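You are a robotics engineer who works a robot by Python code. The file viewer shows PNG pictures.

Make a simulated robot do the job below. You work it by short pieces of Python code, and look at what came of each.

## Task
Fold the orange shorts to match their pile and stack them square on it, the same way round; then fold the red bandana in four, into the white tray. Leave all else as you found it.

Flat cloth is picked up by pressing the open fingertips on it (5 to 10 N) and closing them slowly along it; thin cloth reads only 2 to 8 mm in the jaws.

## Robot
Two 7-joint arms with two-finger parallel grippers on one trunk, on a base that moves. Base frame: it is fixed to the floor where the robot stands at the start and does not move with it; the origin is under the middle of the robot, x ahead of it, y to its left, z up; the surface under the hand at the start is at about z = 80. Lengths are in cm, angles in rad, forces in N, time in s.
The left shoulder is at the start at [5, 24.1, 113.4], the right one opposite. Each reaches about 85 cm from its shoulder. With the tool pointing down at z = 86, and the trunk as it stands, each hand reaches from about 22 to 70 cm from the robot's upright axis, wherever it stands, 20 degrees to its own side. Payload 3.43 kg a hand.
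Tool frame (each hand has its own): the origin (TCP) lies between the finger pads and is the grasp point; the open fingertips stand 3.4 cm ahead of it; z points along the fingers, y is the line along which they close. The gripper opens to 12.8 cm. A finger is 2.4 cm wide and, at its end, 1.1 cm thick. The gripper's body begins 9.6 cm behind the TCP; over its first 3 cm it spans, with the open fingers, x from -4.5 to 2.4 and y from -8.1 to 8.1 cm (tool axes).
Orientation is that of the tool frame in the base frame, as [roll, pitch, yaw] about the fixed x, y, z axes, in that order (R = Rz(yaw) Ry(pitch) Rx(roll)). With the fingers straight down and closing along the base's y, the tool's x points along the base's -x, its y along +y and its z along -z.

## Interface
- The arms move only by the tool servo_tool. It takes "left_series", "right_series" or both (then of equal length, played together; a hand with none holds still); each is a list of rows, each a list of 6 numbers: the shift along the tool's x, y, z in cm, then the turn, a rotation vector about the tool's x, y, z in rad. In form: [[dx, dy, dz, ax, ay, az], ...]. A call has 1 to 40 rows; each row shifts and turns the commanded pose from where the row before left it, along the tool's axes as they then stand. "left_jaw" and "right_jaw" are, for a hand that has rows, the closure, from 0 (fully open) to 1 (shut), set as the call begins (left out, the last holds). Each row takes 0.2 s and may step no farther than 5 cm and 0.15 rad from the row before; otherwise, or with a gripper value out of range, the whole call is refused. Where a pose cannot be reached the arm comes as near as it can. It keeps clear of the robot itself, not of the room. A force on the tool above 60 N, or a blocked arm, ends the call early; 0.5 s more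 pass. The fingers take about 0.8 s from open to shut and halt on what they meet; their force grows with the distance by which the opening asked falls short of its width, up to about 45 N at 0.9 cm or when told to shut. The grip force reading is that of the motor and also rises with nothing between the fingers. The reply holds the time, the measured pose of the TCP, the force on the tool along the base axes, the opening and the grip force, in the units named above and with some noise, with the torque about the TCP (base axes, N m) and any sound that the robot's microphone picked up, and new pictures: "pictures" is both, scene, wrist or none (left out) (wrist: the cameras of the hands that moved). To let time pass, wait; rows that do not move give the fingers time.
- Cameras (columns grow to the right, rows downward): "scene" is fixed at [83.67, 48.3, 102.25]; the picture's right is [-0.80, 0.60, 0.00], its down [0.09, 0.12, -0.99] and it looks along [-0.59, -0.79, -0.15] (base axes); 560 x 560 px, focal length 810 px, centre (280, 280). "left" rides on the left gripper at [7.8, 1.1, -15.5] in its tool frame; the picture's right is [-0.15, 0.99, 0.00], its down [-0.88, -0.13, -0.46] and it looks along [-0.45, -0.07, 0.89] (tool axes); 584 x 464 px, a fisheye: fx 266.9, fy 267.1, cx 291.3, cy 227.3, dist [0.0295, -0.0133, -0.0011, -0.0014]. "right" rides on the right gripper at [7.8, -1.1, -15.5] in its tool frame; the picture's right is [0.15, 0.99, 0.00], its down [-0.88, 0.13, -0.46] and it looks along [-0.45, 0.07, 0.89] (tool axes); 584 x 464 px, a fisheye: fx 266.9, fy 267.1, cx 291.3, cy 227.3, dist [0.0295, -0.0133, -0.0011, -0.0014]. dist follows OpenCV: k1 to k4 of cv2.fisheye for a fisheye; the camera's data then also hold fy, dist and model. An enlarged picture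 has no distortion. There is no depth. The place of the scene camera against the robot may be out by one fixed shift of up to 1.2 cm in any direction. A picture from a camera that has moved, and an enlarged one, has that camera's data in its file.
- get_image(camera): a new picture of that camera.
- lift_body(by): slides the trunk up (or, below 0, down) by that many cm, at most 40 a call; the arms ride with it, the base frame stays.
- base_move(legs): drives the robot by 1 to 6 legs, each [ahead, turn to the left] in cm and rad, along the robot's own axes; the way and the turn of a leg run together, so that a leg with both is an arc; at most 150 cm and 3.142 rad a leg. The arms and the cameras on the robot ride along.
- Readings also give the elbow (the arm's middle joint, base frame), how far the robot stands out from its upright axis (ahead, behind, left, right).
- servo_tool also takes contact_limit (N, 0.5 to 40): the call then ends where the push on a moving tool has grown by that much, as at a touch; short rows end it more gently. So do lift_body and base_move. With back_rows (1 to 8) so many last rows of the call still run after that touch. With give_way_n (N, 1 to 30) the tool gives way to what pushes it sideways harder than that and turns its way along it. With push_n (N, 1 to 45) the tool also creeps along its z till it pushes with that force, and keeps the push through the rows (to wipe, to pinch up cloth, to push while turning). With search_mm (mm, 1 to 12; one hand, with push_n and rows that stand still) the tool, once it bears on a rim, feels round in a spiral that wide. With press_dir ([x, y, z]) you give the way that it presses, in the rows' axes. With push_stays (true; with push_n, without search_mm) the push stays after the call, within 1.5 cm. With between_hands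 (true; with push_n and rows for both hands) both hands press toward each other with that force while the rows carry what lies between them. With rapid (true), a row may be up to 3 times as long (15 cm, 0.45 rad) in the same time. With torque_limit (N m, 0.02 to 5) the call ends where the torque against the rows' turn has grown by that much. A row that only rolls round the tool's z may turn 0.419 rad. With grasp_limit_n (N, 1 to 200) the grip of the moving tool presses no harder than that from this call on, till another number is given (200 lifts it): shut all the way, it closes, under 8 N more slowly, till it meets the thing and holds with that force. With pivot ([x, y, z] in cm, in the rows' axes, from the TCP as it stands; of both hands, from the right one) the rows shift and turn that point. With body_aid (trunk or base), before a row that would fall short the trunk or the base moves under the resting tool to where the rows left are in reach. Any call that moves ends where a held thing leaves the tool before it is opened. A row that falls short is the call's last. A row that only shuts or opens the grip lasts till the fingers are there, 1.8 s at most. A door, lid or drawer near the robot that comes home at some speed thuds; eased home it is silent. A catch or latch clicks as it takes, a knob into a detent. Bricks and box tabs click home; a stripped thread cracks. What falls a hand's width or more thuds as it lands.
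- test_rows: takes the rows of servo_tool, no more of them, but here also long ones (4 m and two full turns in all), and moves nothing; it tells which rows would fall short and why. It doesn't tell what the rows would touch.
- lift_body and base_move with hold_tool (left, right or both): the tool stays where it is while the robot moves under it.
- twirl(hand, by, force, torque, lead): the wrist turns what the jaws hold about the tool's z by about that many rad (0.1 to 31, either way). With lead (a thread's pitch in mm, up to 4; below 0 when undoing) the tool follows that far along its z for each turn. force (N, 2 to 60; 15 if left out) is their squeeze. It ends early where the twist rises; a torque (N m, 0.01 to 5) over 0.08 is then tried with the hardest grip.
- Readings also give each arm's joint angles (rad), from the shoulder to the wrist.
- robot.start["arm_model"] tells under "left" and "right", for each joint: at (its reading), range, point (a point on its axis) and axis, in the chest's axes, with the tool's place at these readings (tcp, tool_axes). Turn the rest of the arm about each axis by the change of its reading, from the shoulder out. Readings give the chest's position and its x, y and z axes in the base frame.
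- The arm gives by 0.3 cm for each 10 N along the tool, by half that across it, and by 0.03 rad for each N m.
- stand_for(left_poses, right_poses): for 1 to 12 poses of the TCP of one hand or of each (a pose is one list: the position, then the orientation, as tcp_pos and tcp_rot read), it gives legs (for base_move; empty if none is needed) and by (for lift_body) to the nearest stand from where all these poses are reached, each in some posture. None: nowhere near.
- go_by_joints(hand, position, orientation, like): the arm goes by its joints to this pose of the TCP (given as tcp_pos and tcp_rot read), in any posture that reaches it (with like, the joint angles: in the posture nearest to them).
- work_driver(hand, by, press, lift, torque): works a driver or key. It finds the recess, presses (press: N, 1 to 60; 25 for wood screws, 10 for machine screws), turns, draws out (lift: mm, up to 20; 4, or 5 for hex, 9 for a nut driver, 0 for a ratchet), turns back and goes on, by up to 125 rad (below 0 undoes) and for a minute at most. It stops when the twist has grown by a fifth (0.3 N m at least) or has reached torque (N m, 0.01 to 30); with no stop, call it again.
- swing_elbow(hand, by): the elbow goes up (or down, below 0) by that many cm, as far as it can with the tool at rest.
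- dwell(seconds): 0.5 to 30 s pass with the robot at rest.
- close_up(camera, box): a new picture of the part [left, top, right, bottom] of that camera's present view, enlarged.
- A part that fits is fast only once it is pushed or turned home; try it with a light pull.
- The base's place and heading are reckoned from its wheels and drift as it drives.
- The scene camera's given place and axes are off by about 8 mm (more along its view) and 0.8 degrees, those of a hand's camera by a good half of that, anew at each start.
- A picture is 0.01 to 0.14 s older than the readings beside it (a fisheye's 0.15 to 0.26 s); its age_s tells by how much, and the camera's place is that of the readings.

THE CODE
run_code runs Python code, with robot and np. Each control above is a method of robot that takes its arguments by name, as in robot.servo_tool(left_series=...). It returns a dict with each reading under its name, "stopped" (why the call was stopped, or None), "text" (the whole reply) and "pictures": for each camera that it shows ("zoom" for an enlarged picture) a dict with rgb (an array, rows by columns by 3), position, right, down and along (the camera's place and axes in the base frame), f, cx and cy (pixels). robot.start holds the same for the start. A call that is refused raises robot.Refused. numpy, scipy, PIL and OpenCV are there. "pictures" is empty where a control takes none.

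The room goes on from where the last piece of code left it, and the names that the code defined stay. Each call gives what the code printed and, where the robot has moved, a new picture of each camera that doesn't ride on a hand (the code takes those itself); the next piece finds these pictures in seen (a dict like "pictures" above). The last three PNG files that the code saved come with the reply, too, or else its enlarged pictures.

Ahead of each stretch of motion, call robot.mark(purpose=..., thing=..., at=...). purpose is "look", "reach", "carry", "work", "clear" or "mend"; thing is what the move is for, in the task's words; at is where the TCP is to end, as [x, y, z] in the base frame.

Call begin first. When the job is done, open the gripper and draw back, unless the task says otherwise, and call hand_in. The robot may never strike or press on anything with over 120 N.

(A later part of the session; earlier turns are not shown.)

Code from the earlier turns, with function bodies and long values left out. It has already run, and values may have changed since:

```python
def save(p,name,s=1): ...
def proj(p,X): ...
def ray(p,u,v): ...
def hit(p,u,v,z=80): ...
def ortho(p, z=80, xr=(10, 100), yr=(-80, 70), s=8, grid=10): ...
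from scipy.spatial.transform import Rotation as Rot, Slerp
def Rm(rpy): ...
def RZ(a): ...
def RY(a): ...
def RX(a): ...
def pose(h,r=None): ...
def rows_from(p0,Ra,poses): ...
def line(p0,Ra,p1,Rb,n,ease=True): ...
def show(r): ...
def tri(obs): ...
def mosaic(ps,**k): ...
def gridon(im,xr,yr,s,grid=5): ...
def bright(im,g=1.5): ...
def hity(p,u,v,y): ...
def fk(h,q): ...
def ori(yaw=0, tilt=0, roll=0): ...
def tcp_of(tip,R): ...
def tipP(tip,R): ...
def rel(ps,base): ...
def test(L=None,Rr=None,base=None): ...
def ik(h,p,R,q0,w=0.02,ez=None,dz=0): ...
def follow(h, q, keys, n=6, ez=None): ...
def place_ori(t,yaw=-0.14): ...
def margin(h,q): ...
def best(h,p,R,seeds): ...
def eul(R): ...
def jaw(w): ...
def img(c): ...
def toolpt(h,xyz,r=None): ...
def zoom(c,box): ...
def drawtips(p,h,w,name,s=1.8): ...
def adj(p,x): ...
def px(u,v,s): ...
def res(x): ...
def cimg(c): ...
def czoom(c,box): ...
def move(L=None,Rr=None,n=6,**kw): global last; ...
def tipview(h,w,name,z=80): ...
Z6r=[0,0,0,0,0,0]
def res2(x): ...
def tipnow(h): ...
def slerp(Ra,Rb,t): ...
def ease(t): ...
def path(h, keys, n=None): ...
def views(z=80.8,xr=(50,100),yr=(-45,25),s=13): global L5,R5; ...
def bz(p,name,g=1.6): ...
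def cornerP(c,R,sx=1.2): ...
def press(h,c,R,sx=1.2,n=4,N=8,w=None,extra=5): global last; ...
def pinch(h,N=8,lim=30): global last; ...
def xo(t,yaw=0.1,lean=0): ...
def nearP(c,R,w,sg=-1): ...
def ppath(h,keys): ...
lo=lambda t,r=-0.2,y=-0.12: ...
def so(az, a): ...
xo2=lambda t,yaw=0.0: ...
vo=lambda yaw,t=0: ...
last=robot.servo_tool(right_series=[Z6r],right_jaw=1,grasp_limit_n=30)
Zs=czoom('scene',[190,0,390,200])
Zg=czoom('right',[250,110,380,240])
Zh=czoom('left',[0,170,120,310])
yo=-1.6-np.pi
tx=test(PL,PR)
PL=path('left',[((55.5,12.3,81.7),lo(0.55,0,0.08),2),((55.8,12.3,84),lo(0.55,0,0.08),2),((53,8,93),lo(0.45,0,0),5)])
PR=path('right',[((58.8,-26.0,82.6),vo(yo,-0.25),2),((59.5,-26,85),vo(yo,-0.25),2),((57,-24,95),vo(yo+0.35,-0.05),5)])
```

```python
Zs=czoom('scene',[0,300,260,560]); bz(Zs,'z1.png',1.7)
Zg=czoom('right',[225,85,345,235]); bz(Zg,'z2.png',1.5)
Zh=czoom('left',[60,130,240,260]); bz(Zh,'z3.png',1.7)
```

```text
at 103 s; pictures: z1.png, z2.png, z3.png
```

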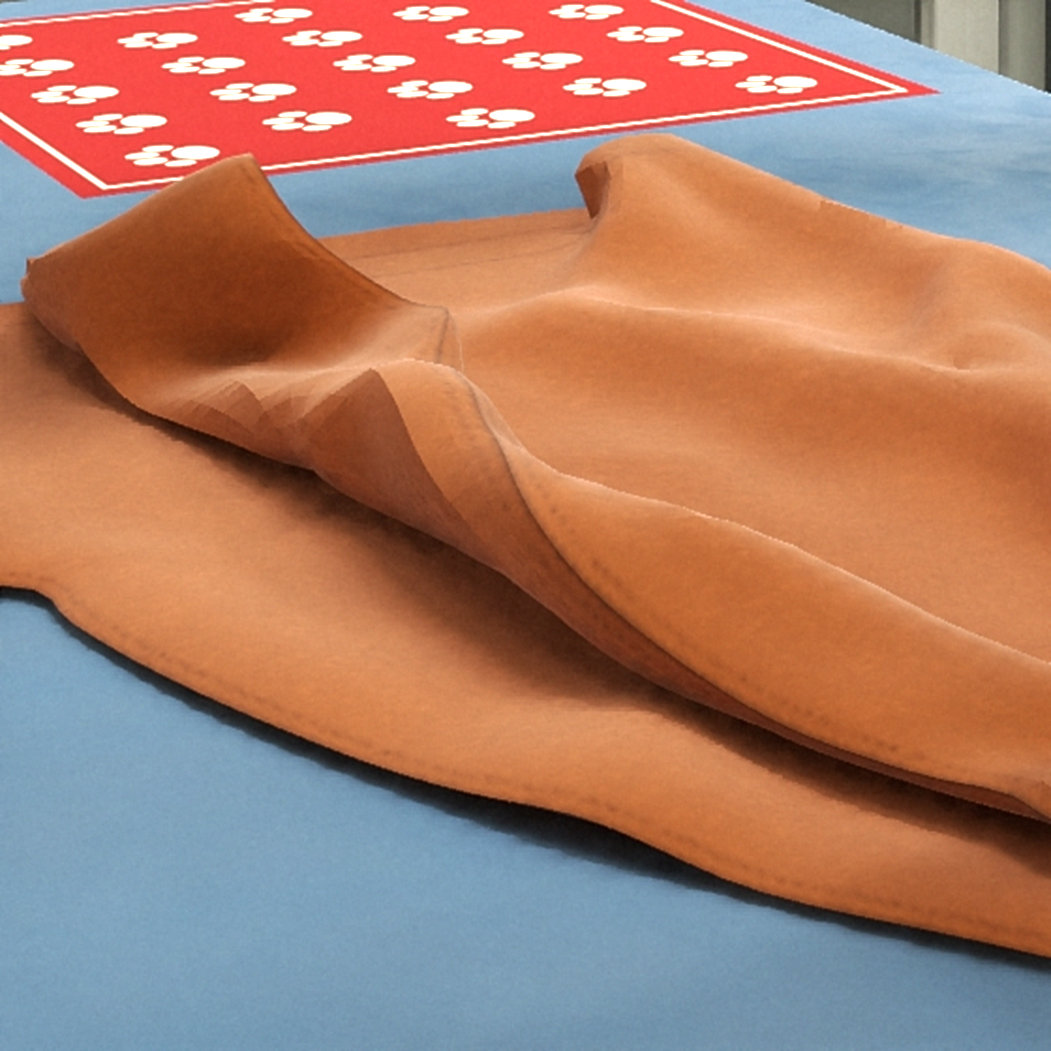

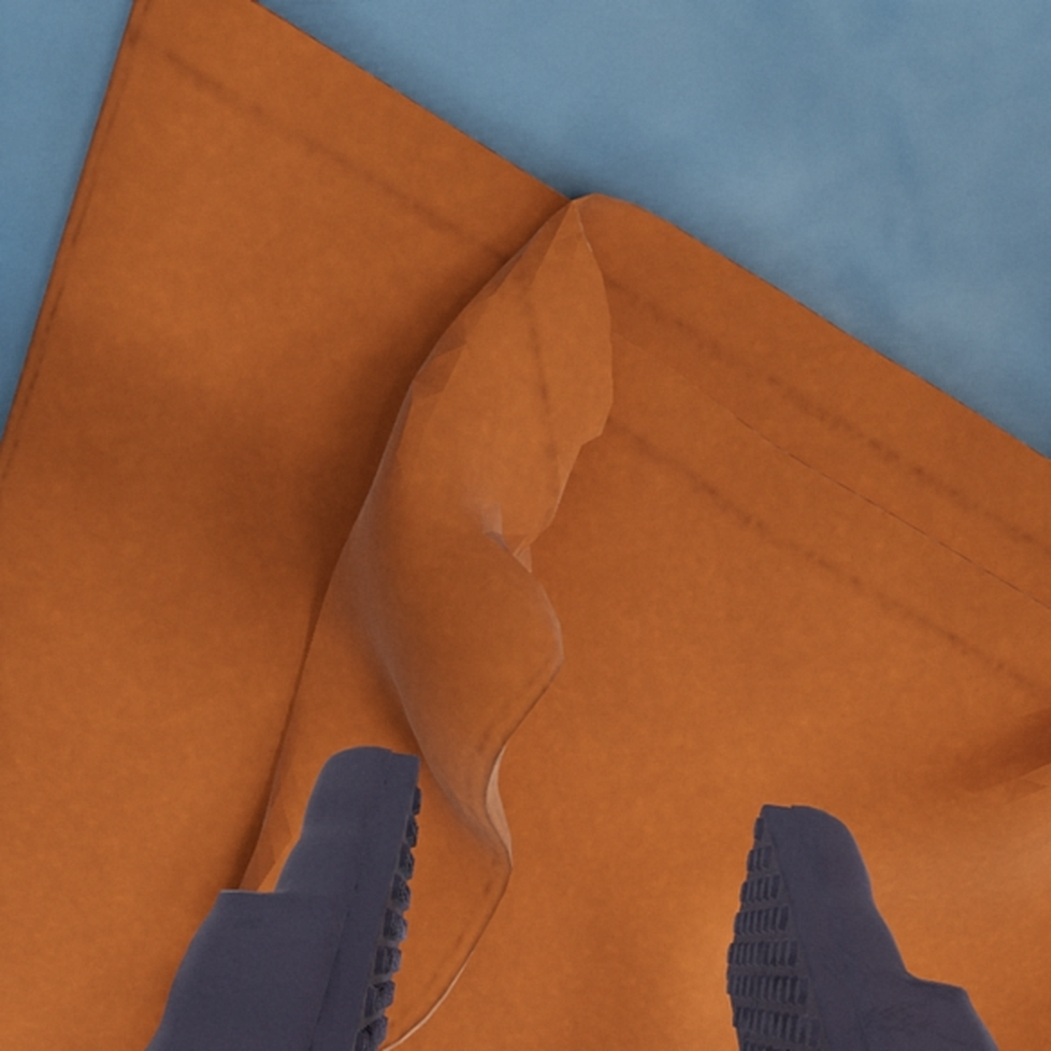

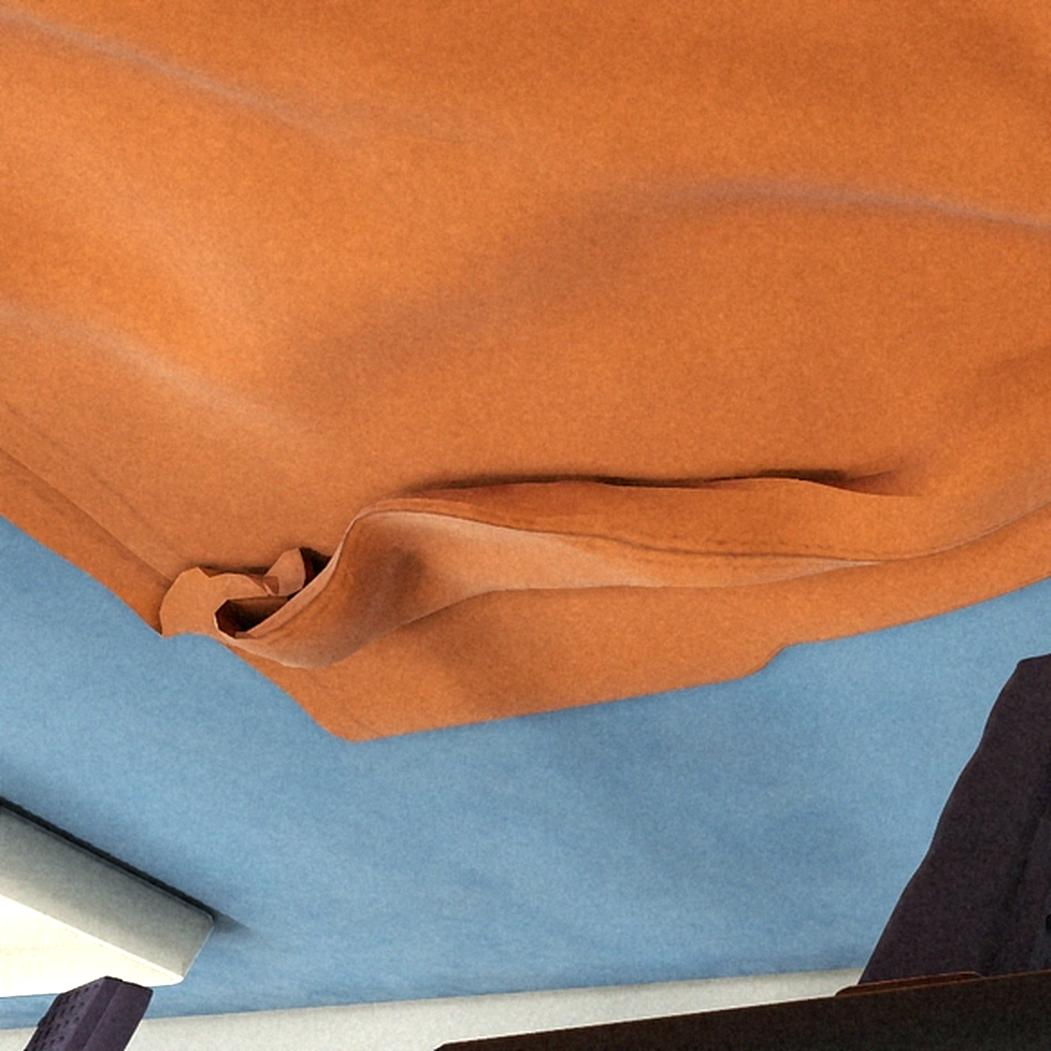

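```python
Zs2=czoom('scene',[260,400,420,560]); bz(Zs2,'z1.png',1.8)
Zh2=czoom('left',[280,70,400,190]); bz(Zh2,'z2.png',1.8)
```

```text
at 103 s; pictures: z1.png, z2.png
```

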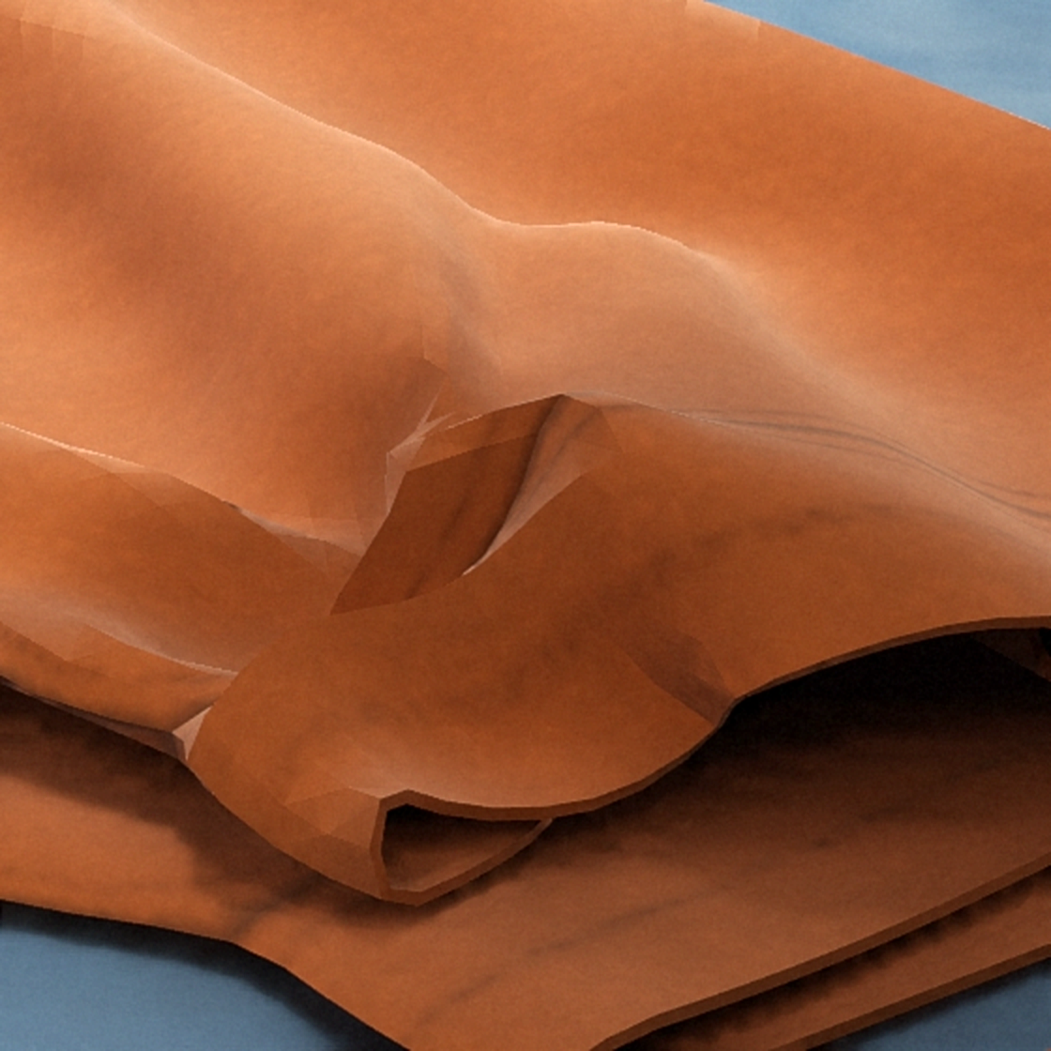

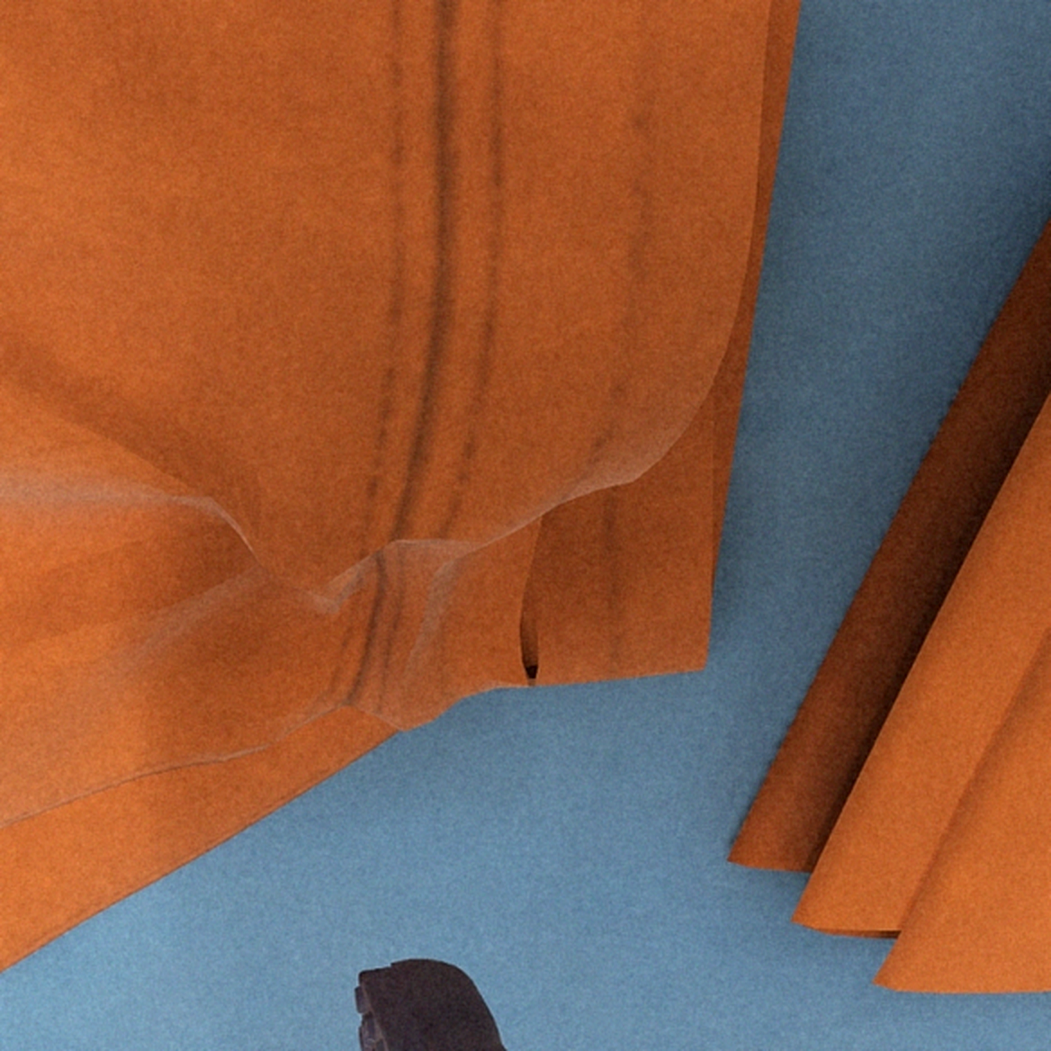

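```python
def lean(az,a,yaw=0):
    # fingers point a rad from straight down toward azimuth az
    ax=np.array([np.sin(az),-np.cos(az),0.]); return Rot.from_rotvec(ax*a).as_matrix()@ori(yaw)
RA=lean(-0.75,0.55,-0.5); print(RA[:,2])
PL=path('left',[((45,-12,91),slerp(pose('left')[1],RA,0.7),6),((42,-21,85),RA,4),((42,-21.5,81.2),RA,3)])
PR=path('right',[((56,-23,92),vo(-np.pi-0.6,0),6),((52,-22.3,86.5),vo(-np.pi-0.05,0),6),((51,-22.3,85),vo(-np.pi-0.05,0),1)])
tx=test(PL,PR); print(tx)
S1=[tipP((50.5,-22.3,80.6),vo(-np.pi-0.05,0)),tipP((69,-23,80.8),vo(-np.pi-0.05,0.25))]
print(test(PL+[PL[-1]]*2,PR+S1))
```

```text
[ 0.38244443 -0.35628387 -0.85252452]
every row is in reach
every row is in reach
at 103 s; pictures: scene
```

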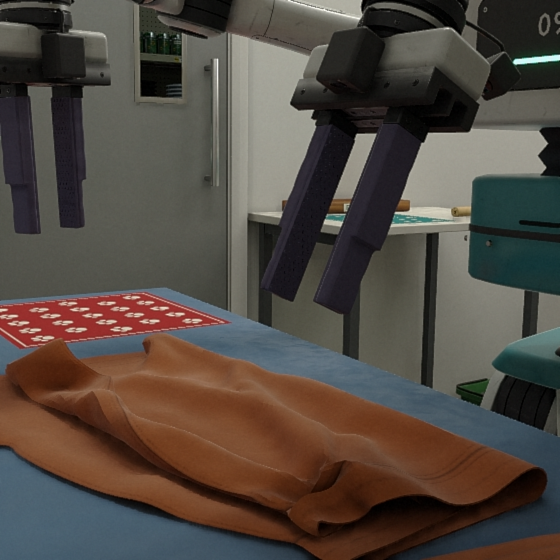

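```python
def anchor(h,N=12):
    global last
    d=(pose(h)[1].T@np.array([0,0,-1.]))
    last=robot.servo_tool(**{h+'_series':[list(map(float,d*0.3))+[0,0,0]]+[Z6r]*4},push_n=N,press_dir=d.tolist(),push_stays=True)
    print(h,'anchored',tipnow(h).round(2),last[h+'_ft_force'],last['stopped'])
robot.mark(purpose='mend',thing='orange shorts, hold down to smooth the top leg',at=PL[-1][0].tolist())
move(PL,PR,left_jaw=1,right_jaw=jaw(8.5))
anchor('left')
R5=cimg('right'); save(R5,'r.png',1.8)
```

```text
t 105.6 stopped None
left [40.76, -20.3, 84.0] [-2.991, 0.534, 2.686] F [0.5, 0.2, 3.7] w 0.0 g 34.9 el [36.2, 17.4, 108.9]
right [50.91, -22.16, 88.37] [3.138, 0.002, -0.054] F [1.2, 0.9, 1.8] w 8.5 g 0.1 el [30.3, -43.5, 116.4]
chest [1.16, -0.03, 113.15] base [1.11, -0.16, -0.0]
left anchored [ 42.08 -21.54  80.98] [0.1, 1.5, 11.3] None
at 107 s; pictures: scene, r.png
```

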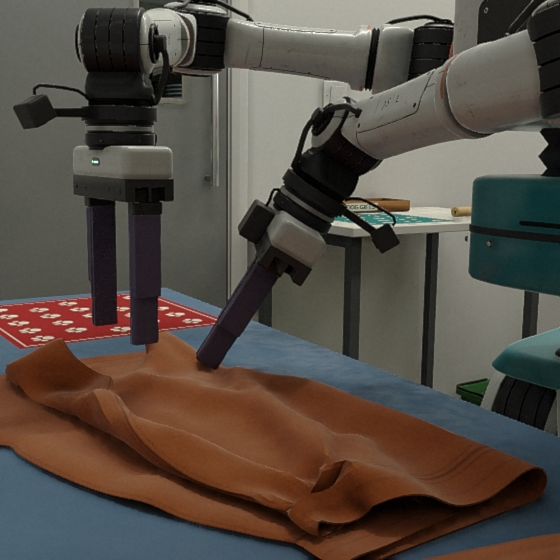

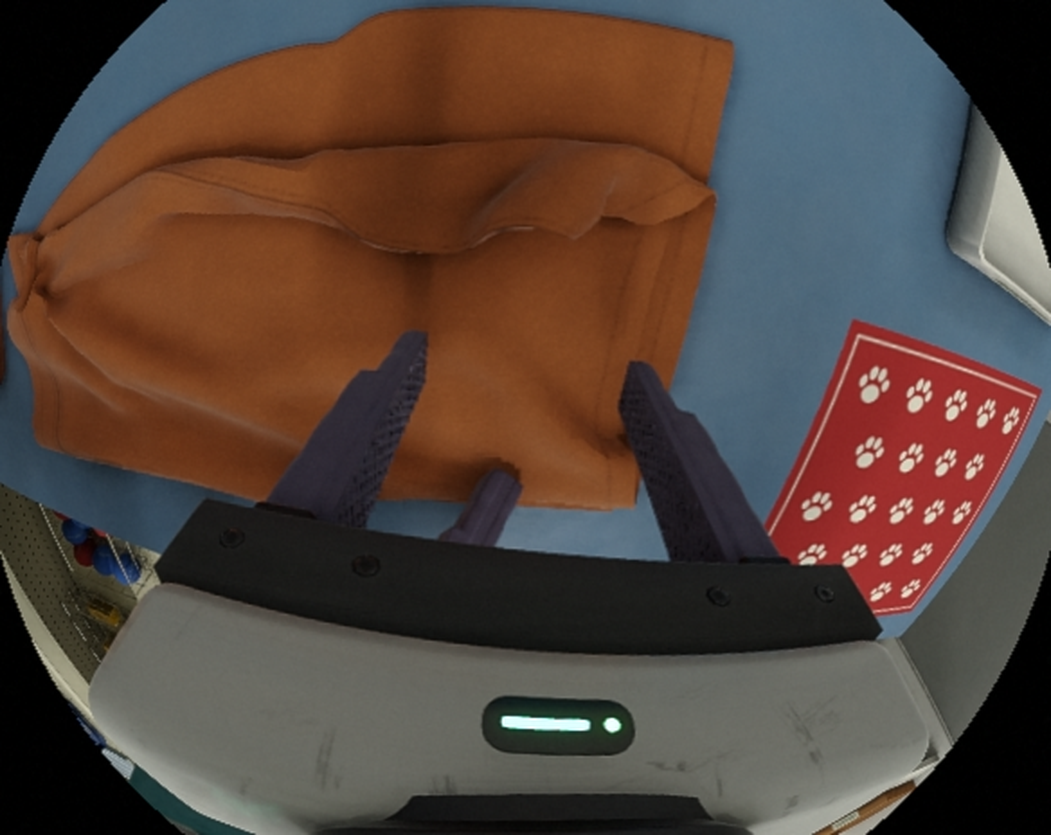

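```python
yo=-np.pi-0.05
PR=path('right',[((51.5,-21,81.8),vo(yo,0),2),((52.5,-21,80.6),vo(yo,0.03),2),((60,-21.3,80.7),vo(yo,0.12),7),((68,-21.7,80.8),vo(yo,0.25),7),((68.5,-21,84),vo(yo,0.27),2),((62,-16,90),vo(yo,0.15),3)])
robot.mark(purpose='mend',thing='orange shorts, smooth the curled edge',at=PR[-1][0].tolist())
move(None,PR)
R5=cimg('right'); save(R5,'r.png',1.8)
Zs=czoom('scene',[0,300,260,560]); bz(Zs,'z1.png',1.7)
k=dict(xr=(30,75),yr=(-40,22),s=15); gridon(bright(mosaic([R5],z=80.8,**k),1.3),**k).save('m1.png')
```

```text
t 112.5 stopped None
left [40.76, -20.34, 83.85] [-2.993, 0.539, 2.684] F [1.4, 0.2, 12.1] w 0.0 g 34.9 el [36.2, 17.3, 108.8]
right [61.6, -16.02, 93.29] [-3.129, -0.147, -0.052] F [0.5, 0.0, 2.0] w 8.5 g 0.1 el [34.9, -35.1, 118.0]
chest [1.13, -0.01, 113.27] base [1.11, -0.16, -0.0]
at 113 s; pictures: scene, r.png, z1.png, m1.png
```

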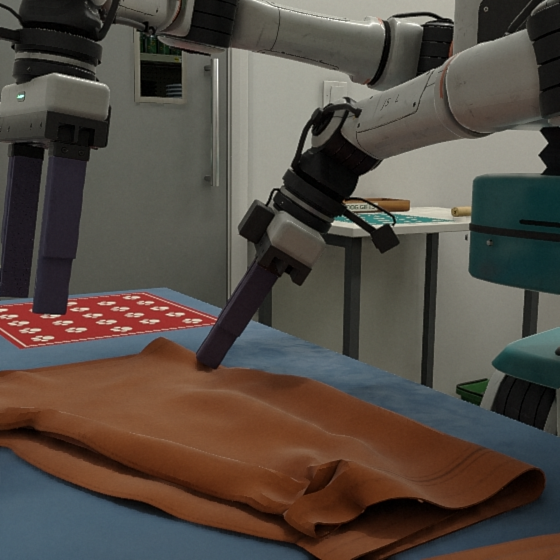

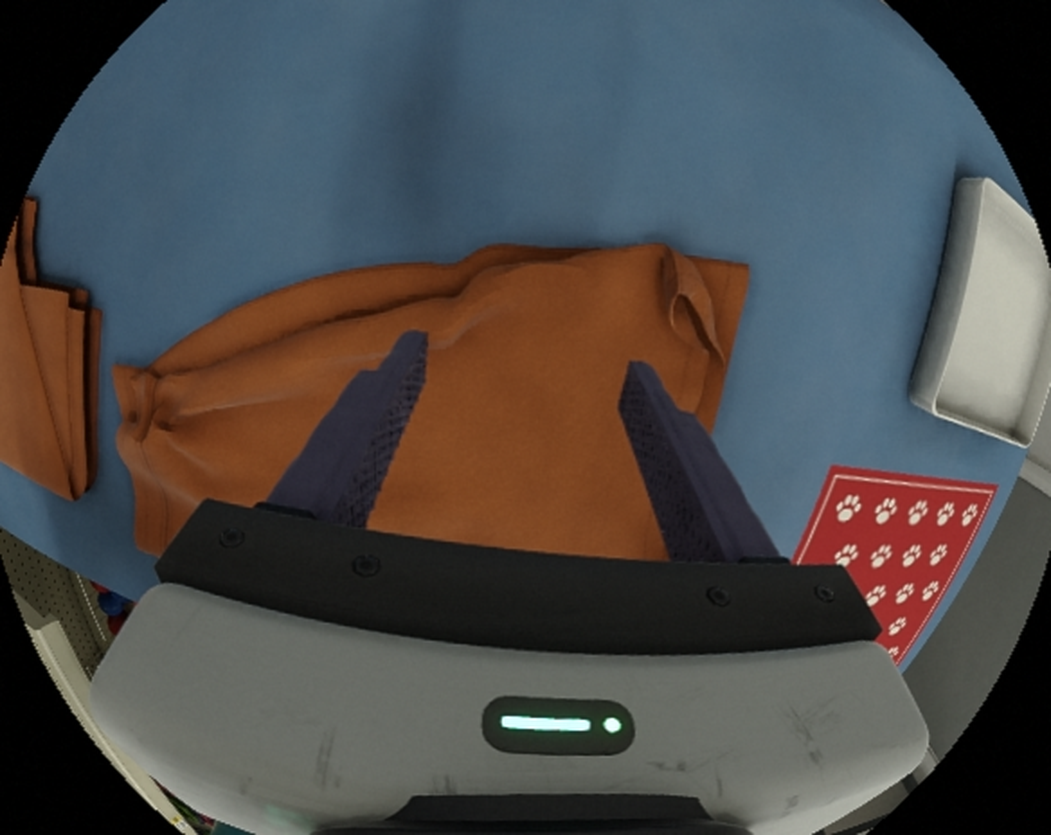

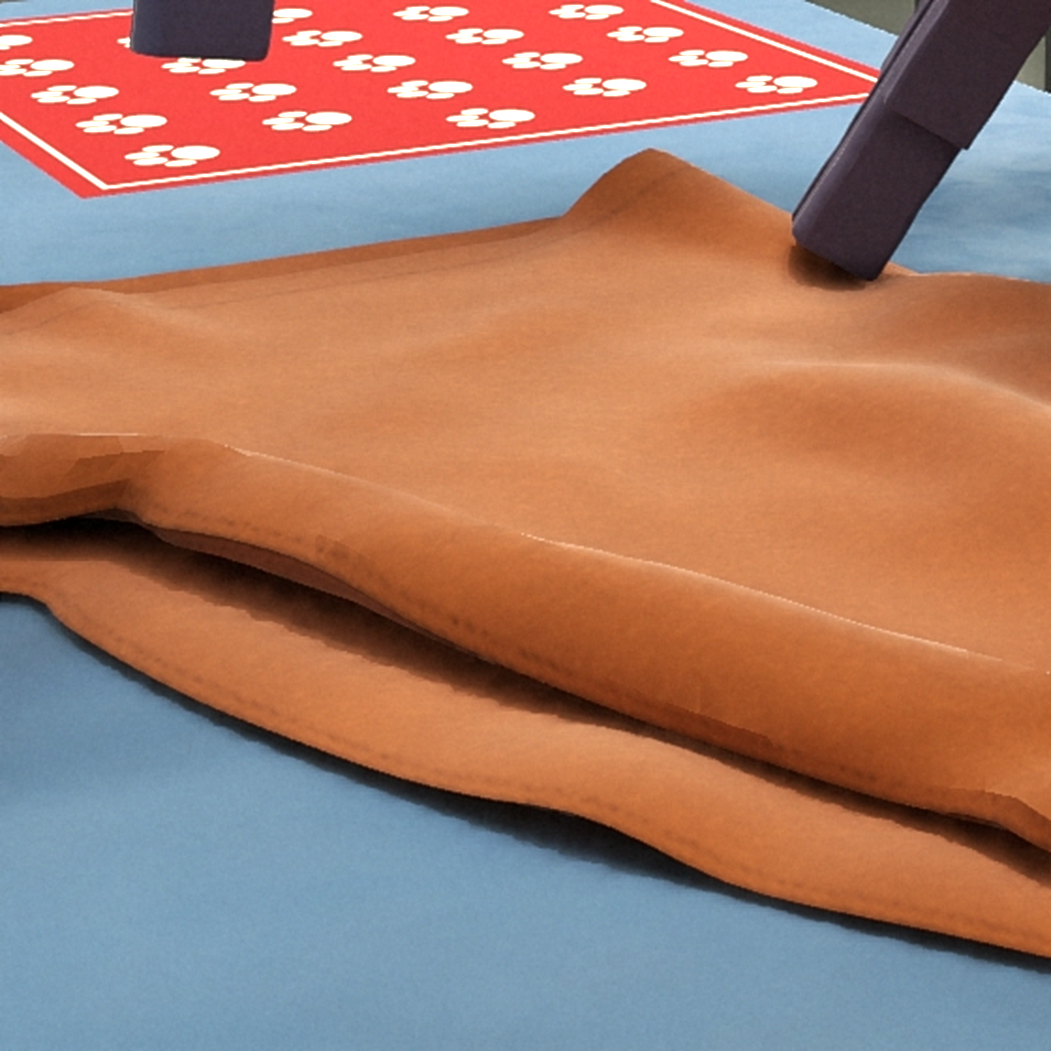

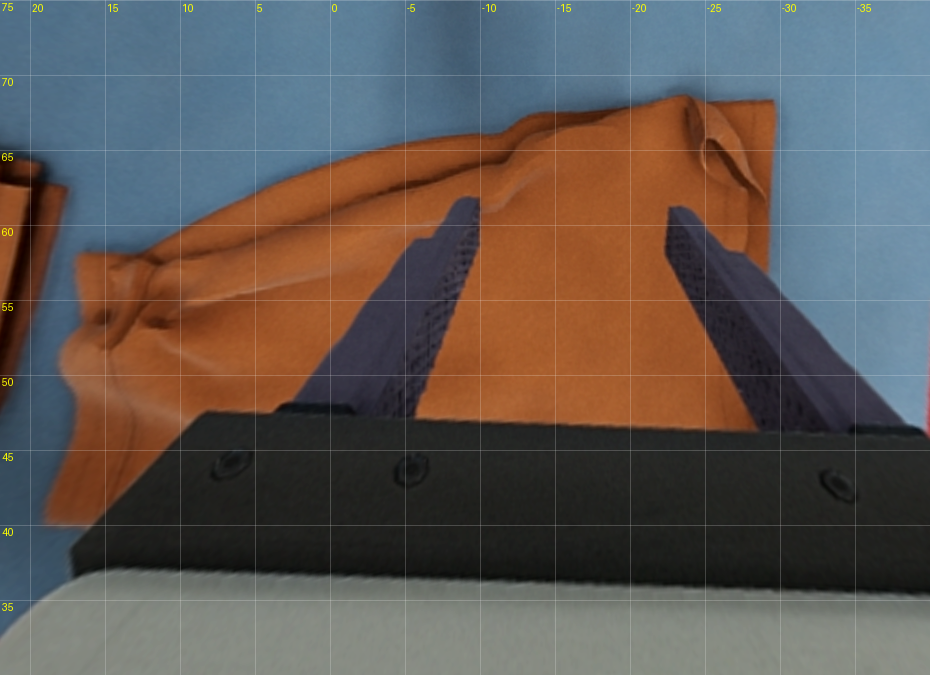

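```python
Zg=czoom('right',[345,115,435,225]); bz(Zg,'z1.png',1.6)
Zh=czoom('left',[230,170,400,290]); bz(Zh,'z2.png',1.7)
```

```text
at 113 s; pictures: z1.png, z2.png
```

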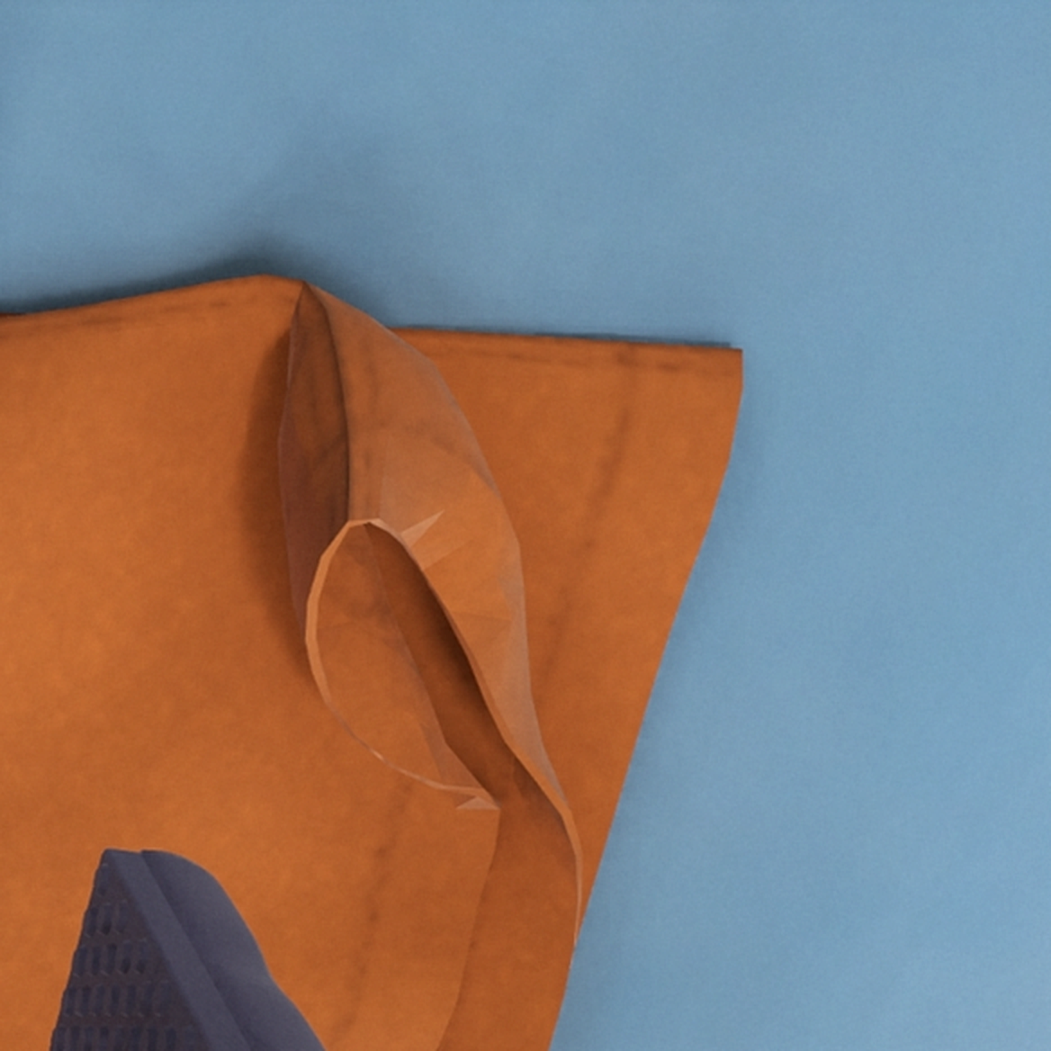

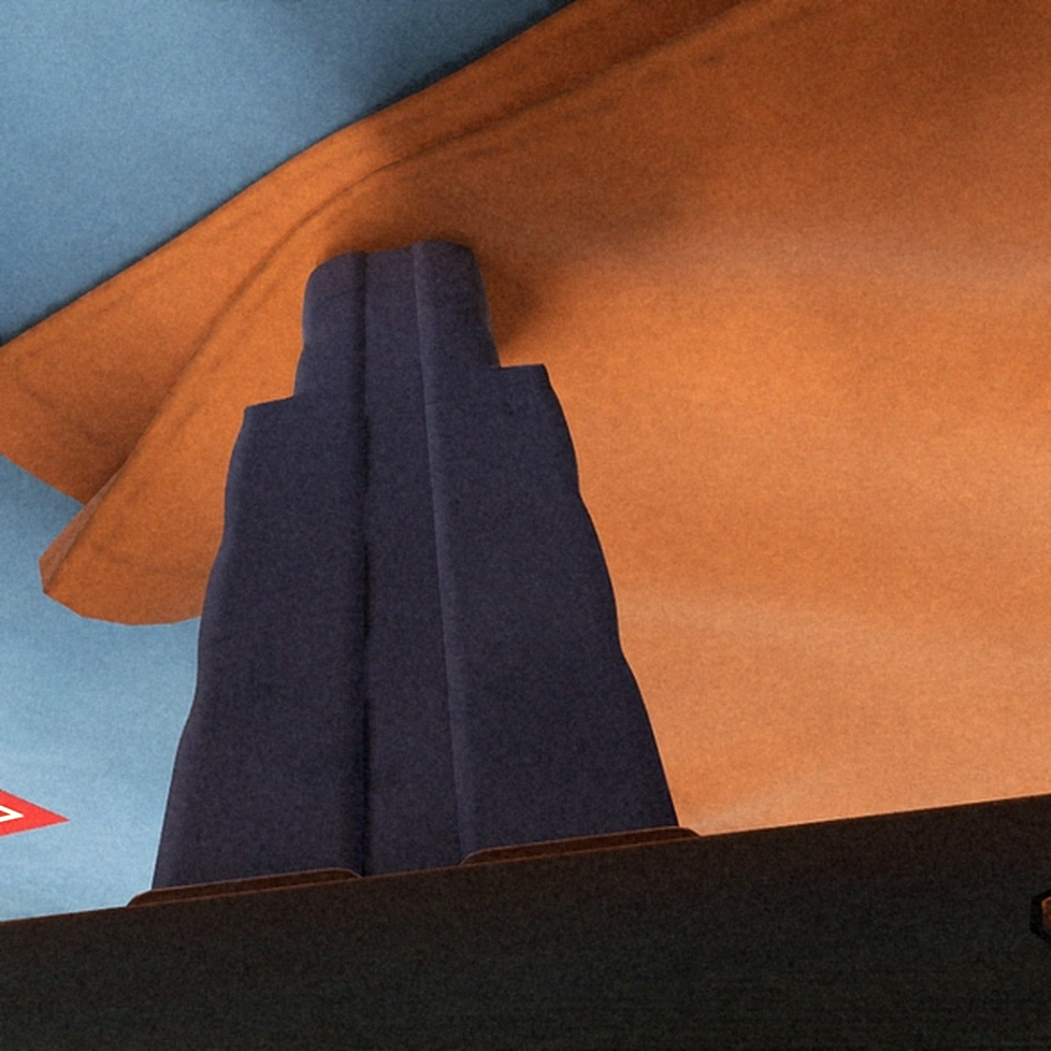

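```python
import inspect
print(show(last))
```

```text
t 112.5 stopped None
left [40.76, -20.34, 83.85] [-2.993, 0.539, 2.684] F [1.4, 0.2, 12.1] w 0.0 g 34.9 el [36.2, 17.3, 108.8]
right [61.6, -16.02, 93.29] [-3.129, -0.147, -0.052] F [0.5, 0.0, 2.0] w 8.5 g 0.1 el [34.9, -35.1, 118.0]
chest [1.13, -0.01, 113.27] base [1.11, -0.16, -0.0]
None
at 113 s; pictures: none, as the robot has not moved
```

```python
views(z=80.8,xr=(30,76),yr=(-40,25),s=13)
print(pose('left'),pose('right'))
```

```text
(array([ 40.76, -20.34,  83.85]), array([[-0.7699273 ,  0.50509251,  0.38999168],
       [ 0.37915382,  0.85366161, -0.35707736],
       [-0.51327803, -0.12705677, -0.84876513]])) (array([ 61.6 , -16.02,  93.29]), array([[ 0.98787782, -0.05013053,  0.14691607],
       [-0.051416  , -0.99866499,  0.00496284],
       [ 0.14647115, -0.01245651, -0.98913651]]))
at 113 s; pictures: l.png, r.png, m1.png
```

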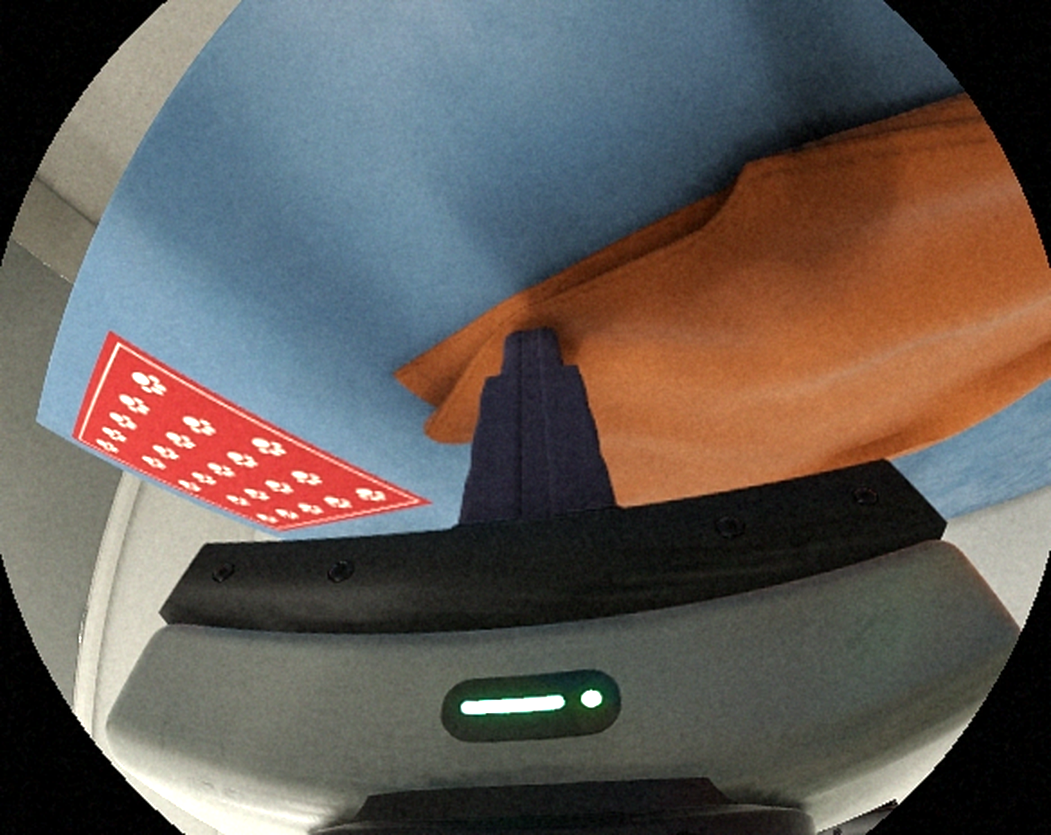

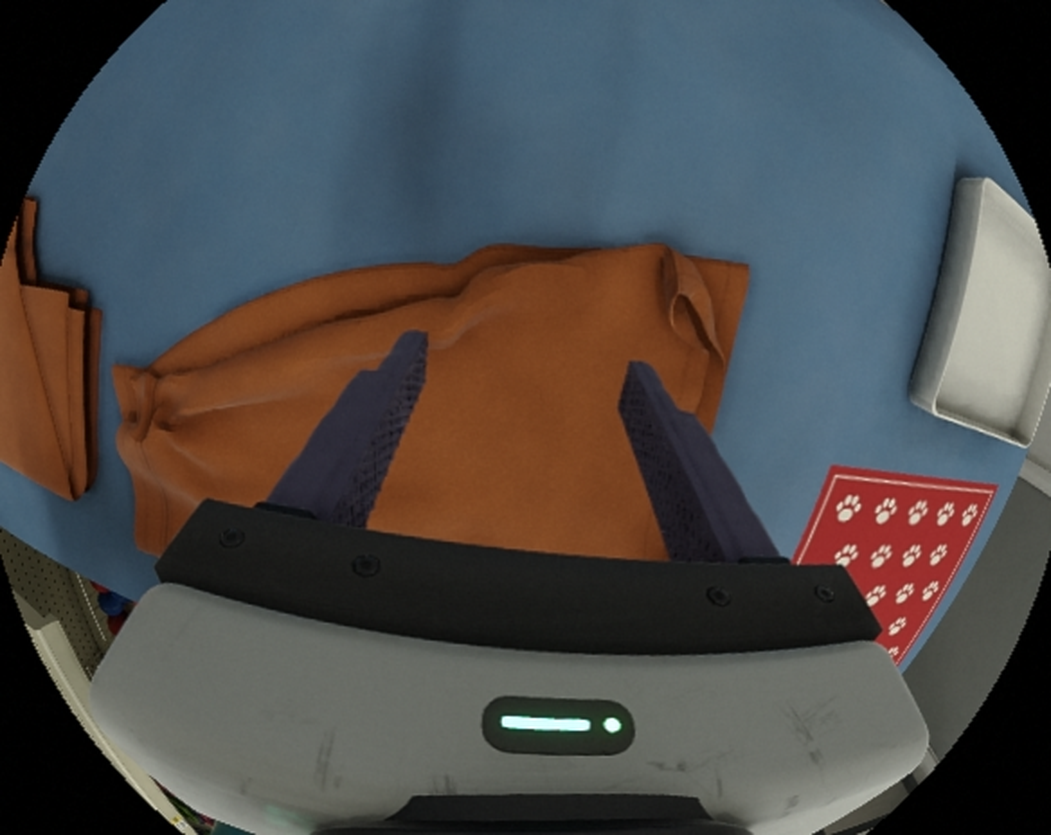

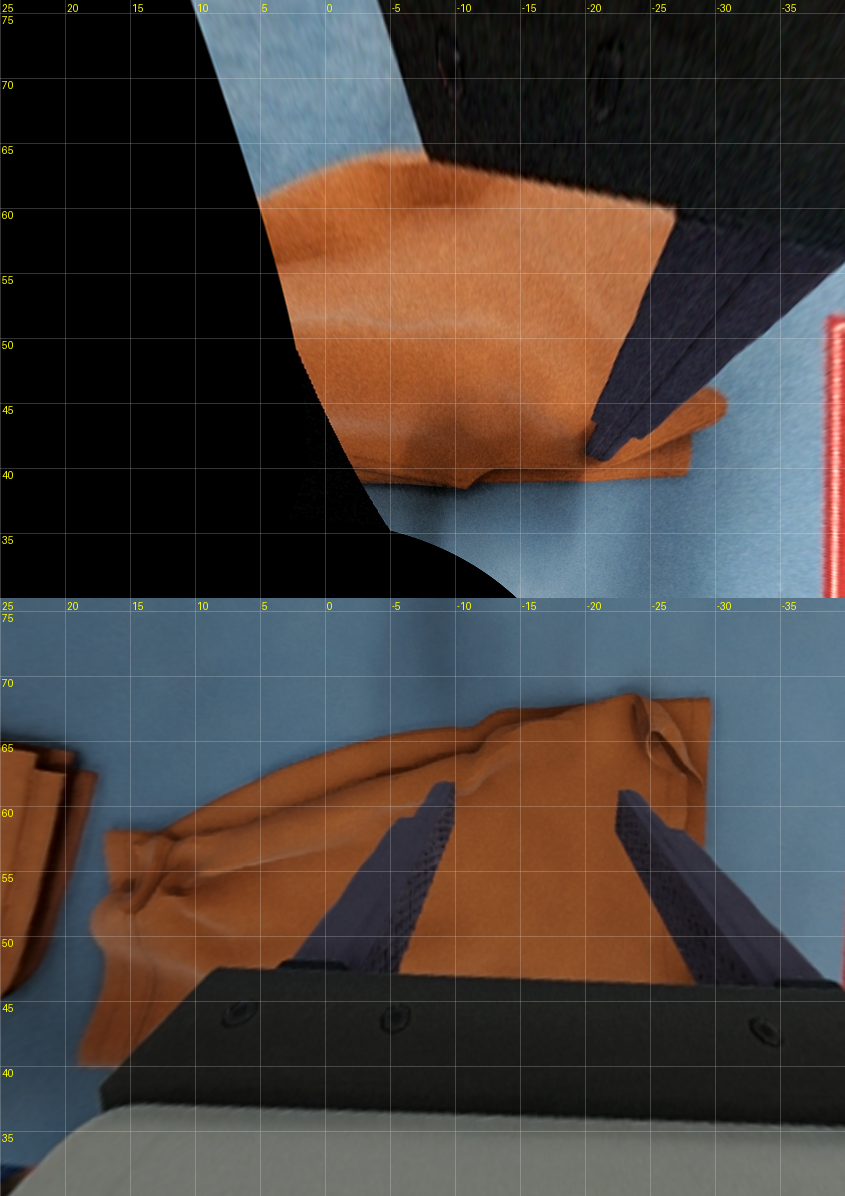

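```python
Za=czoom('right',[340,115,440,215]); bz(Za,'a.png',1.5)
Zb=czoom('right',[45,170,165,290]); bz(Zb,'b.png',1.6)
S=cimg('scene')
print(proj(S,[65,-27,81]),proj(S,[55,14,81]),proj(S,[40,-28,81]))
Zc=czoom('scene',[0,330,260,520]); bz(Zc,'c.png',1.2)
```

```text
[-43.87962392 386.219252  ] [330.67202114 515.71338849] [186.89591101 345.7927177 ]
at 113 s; pictures: a.png, b.png, c.png
```

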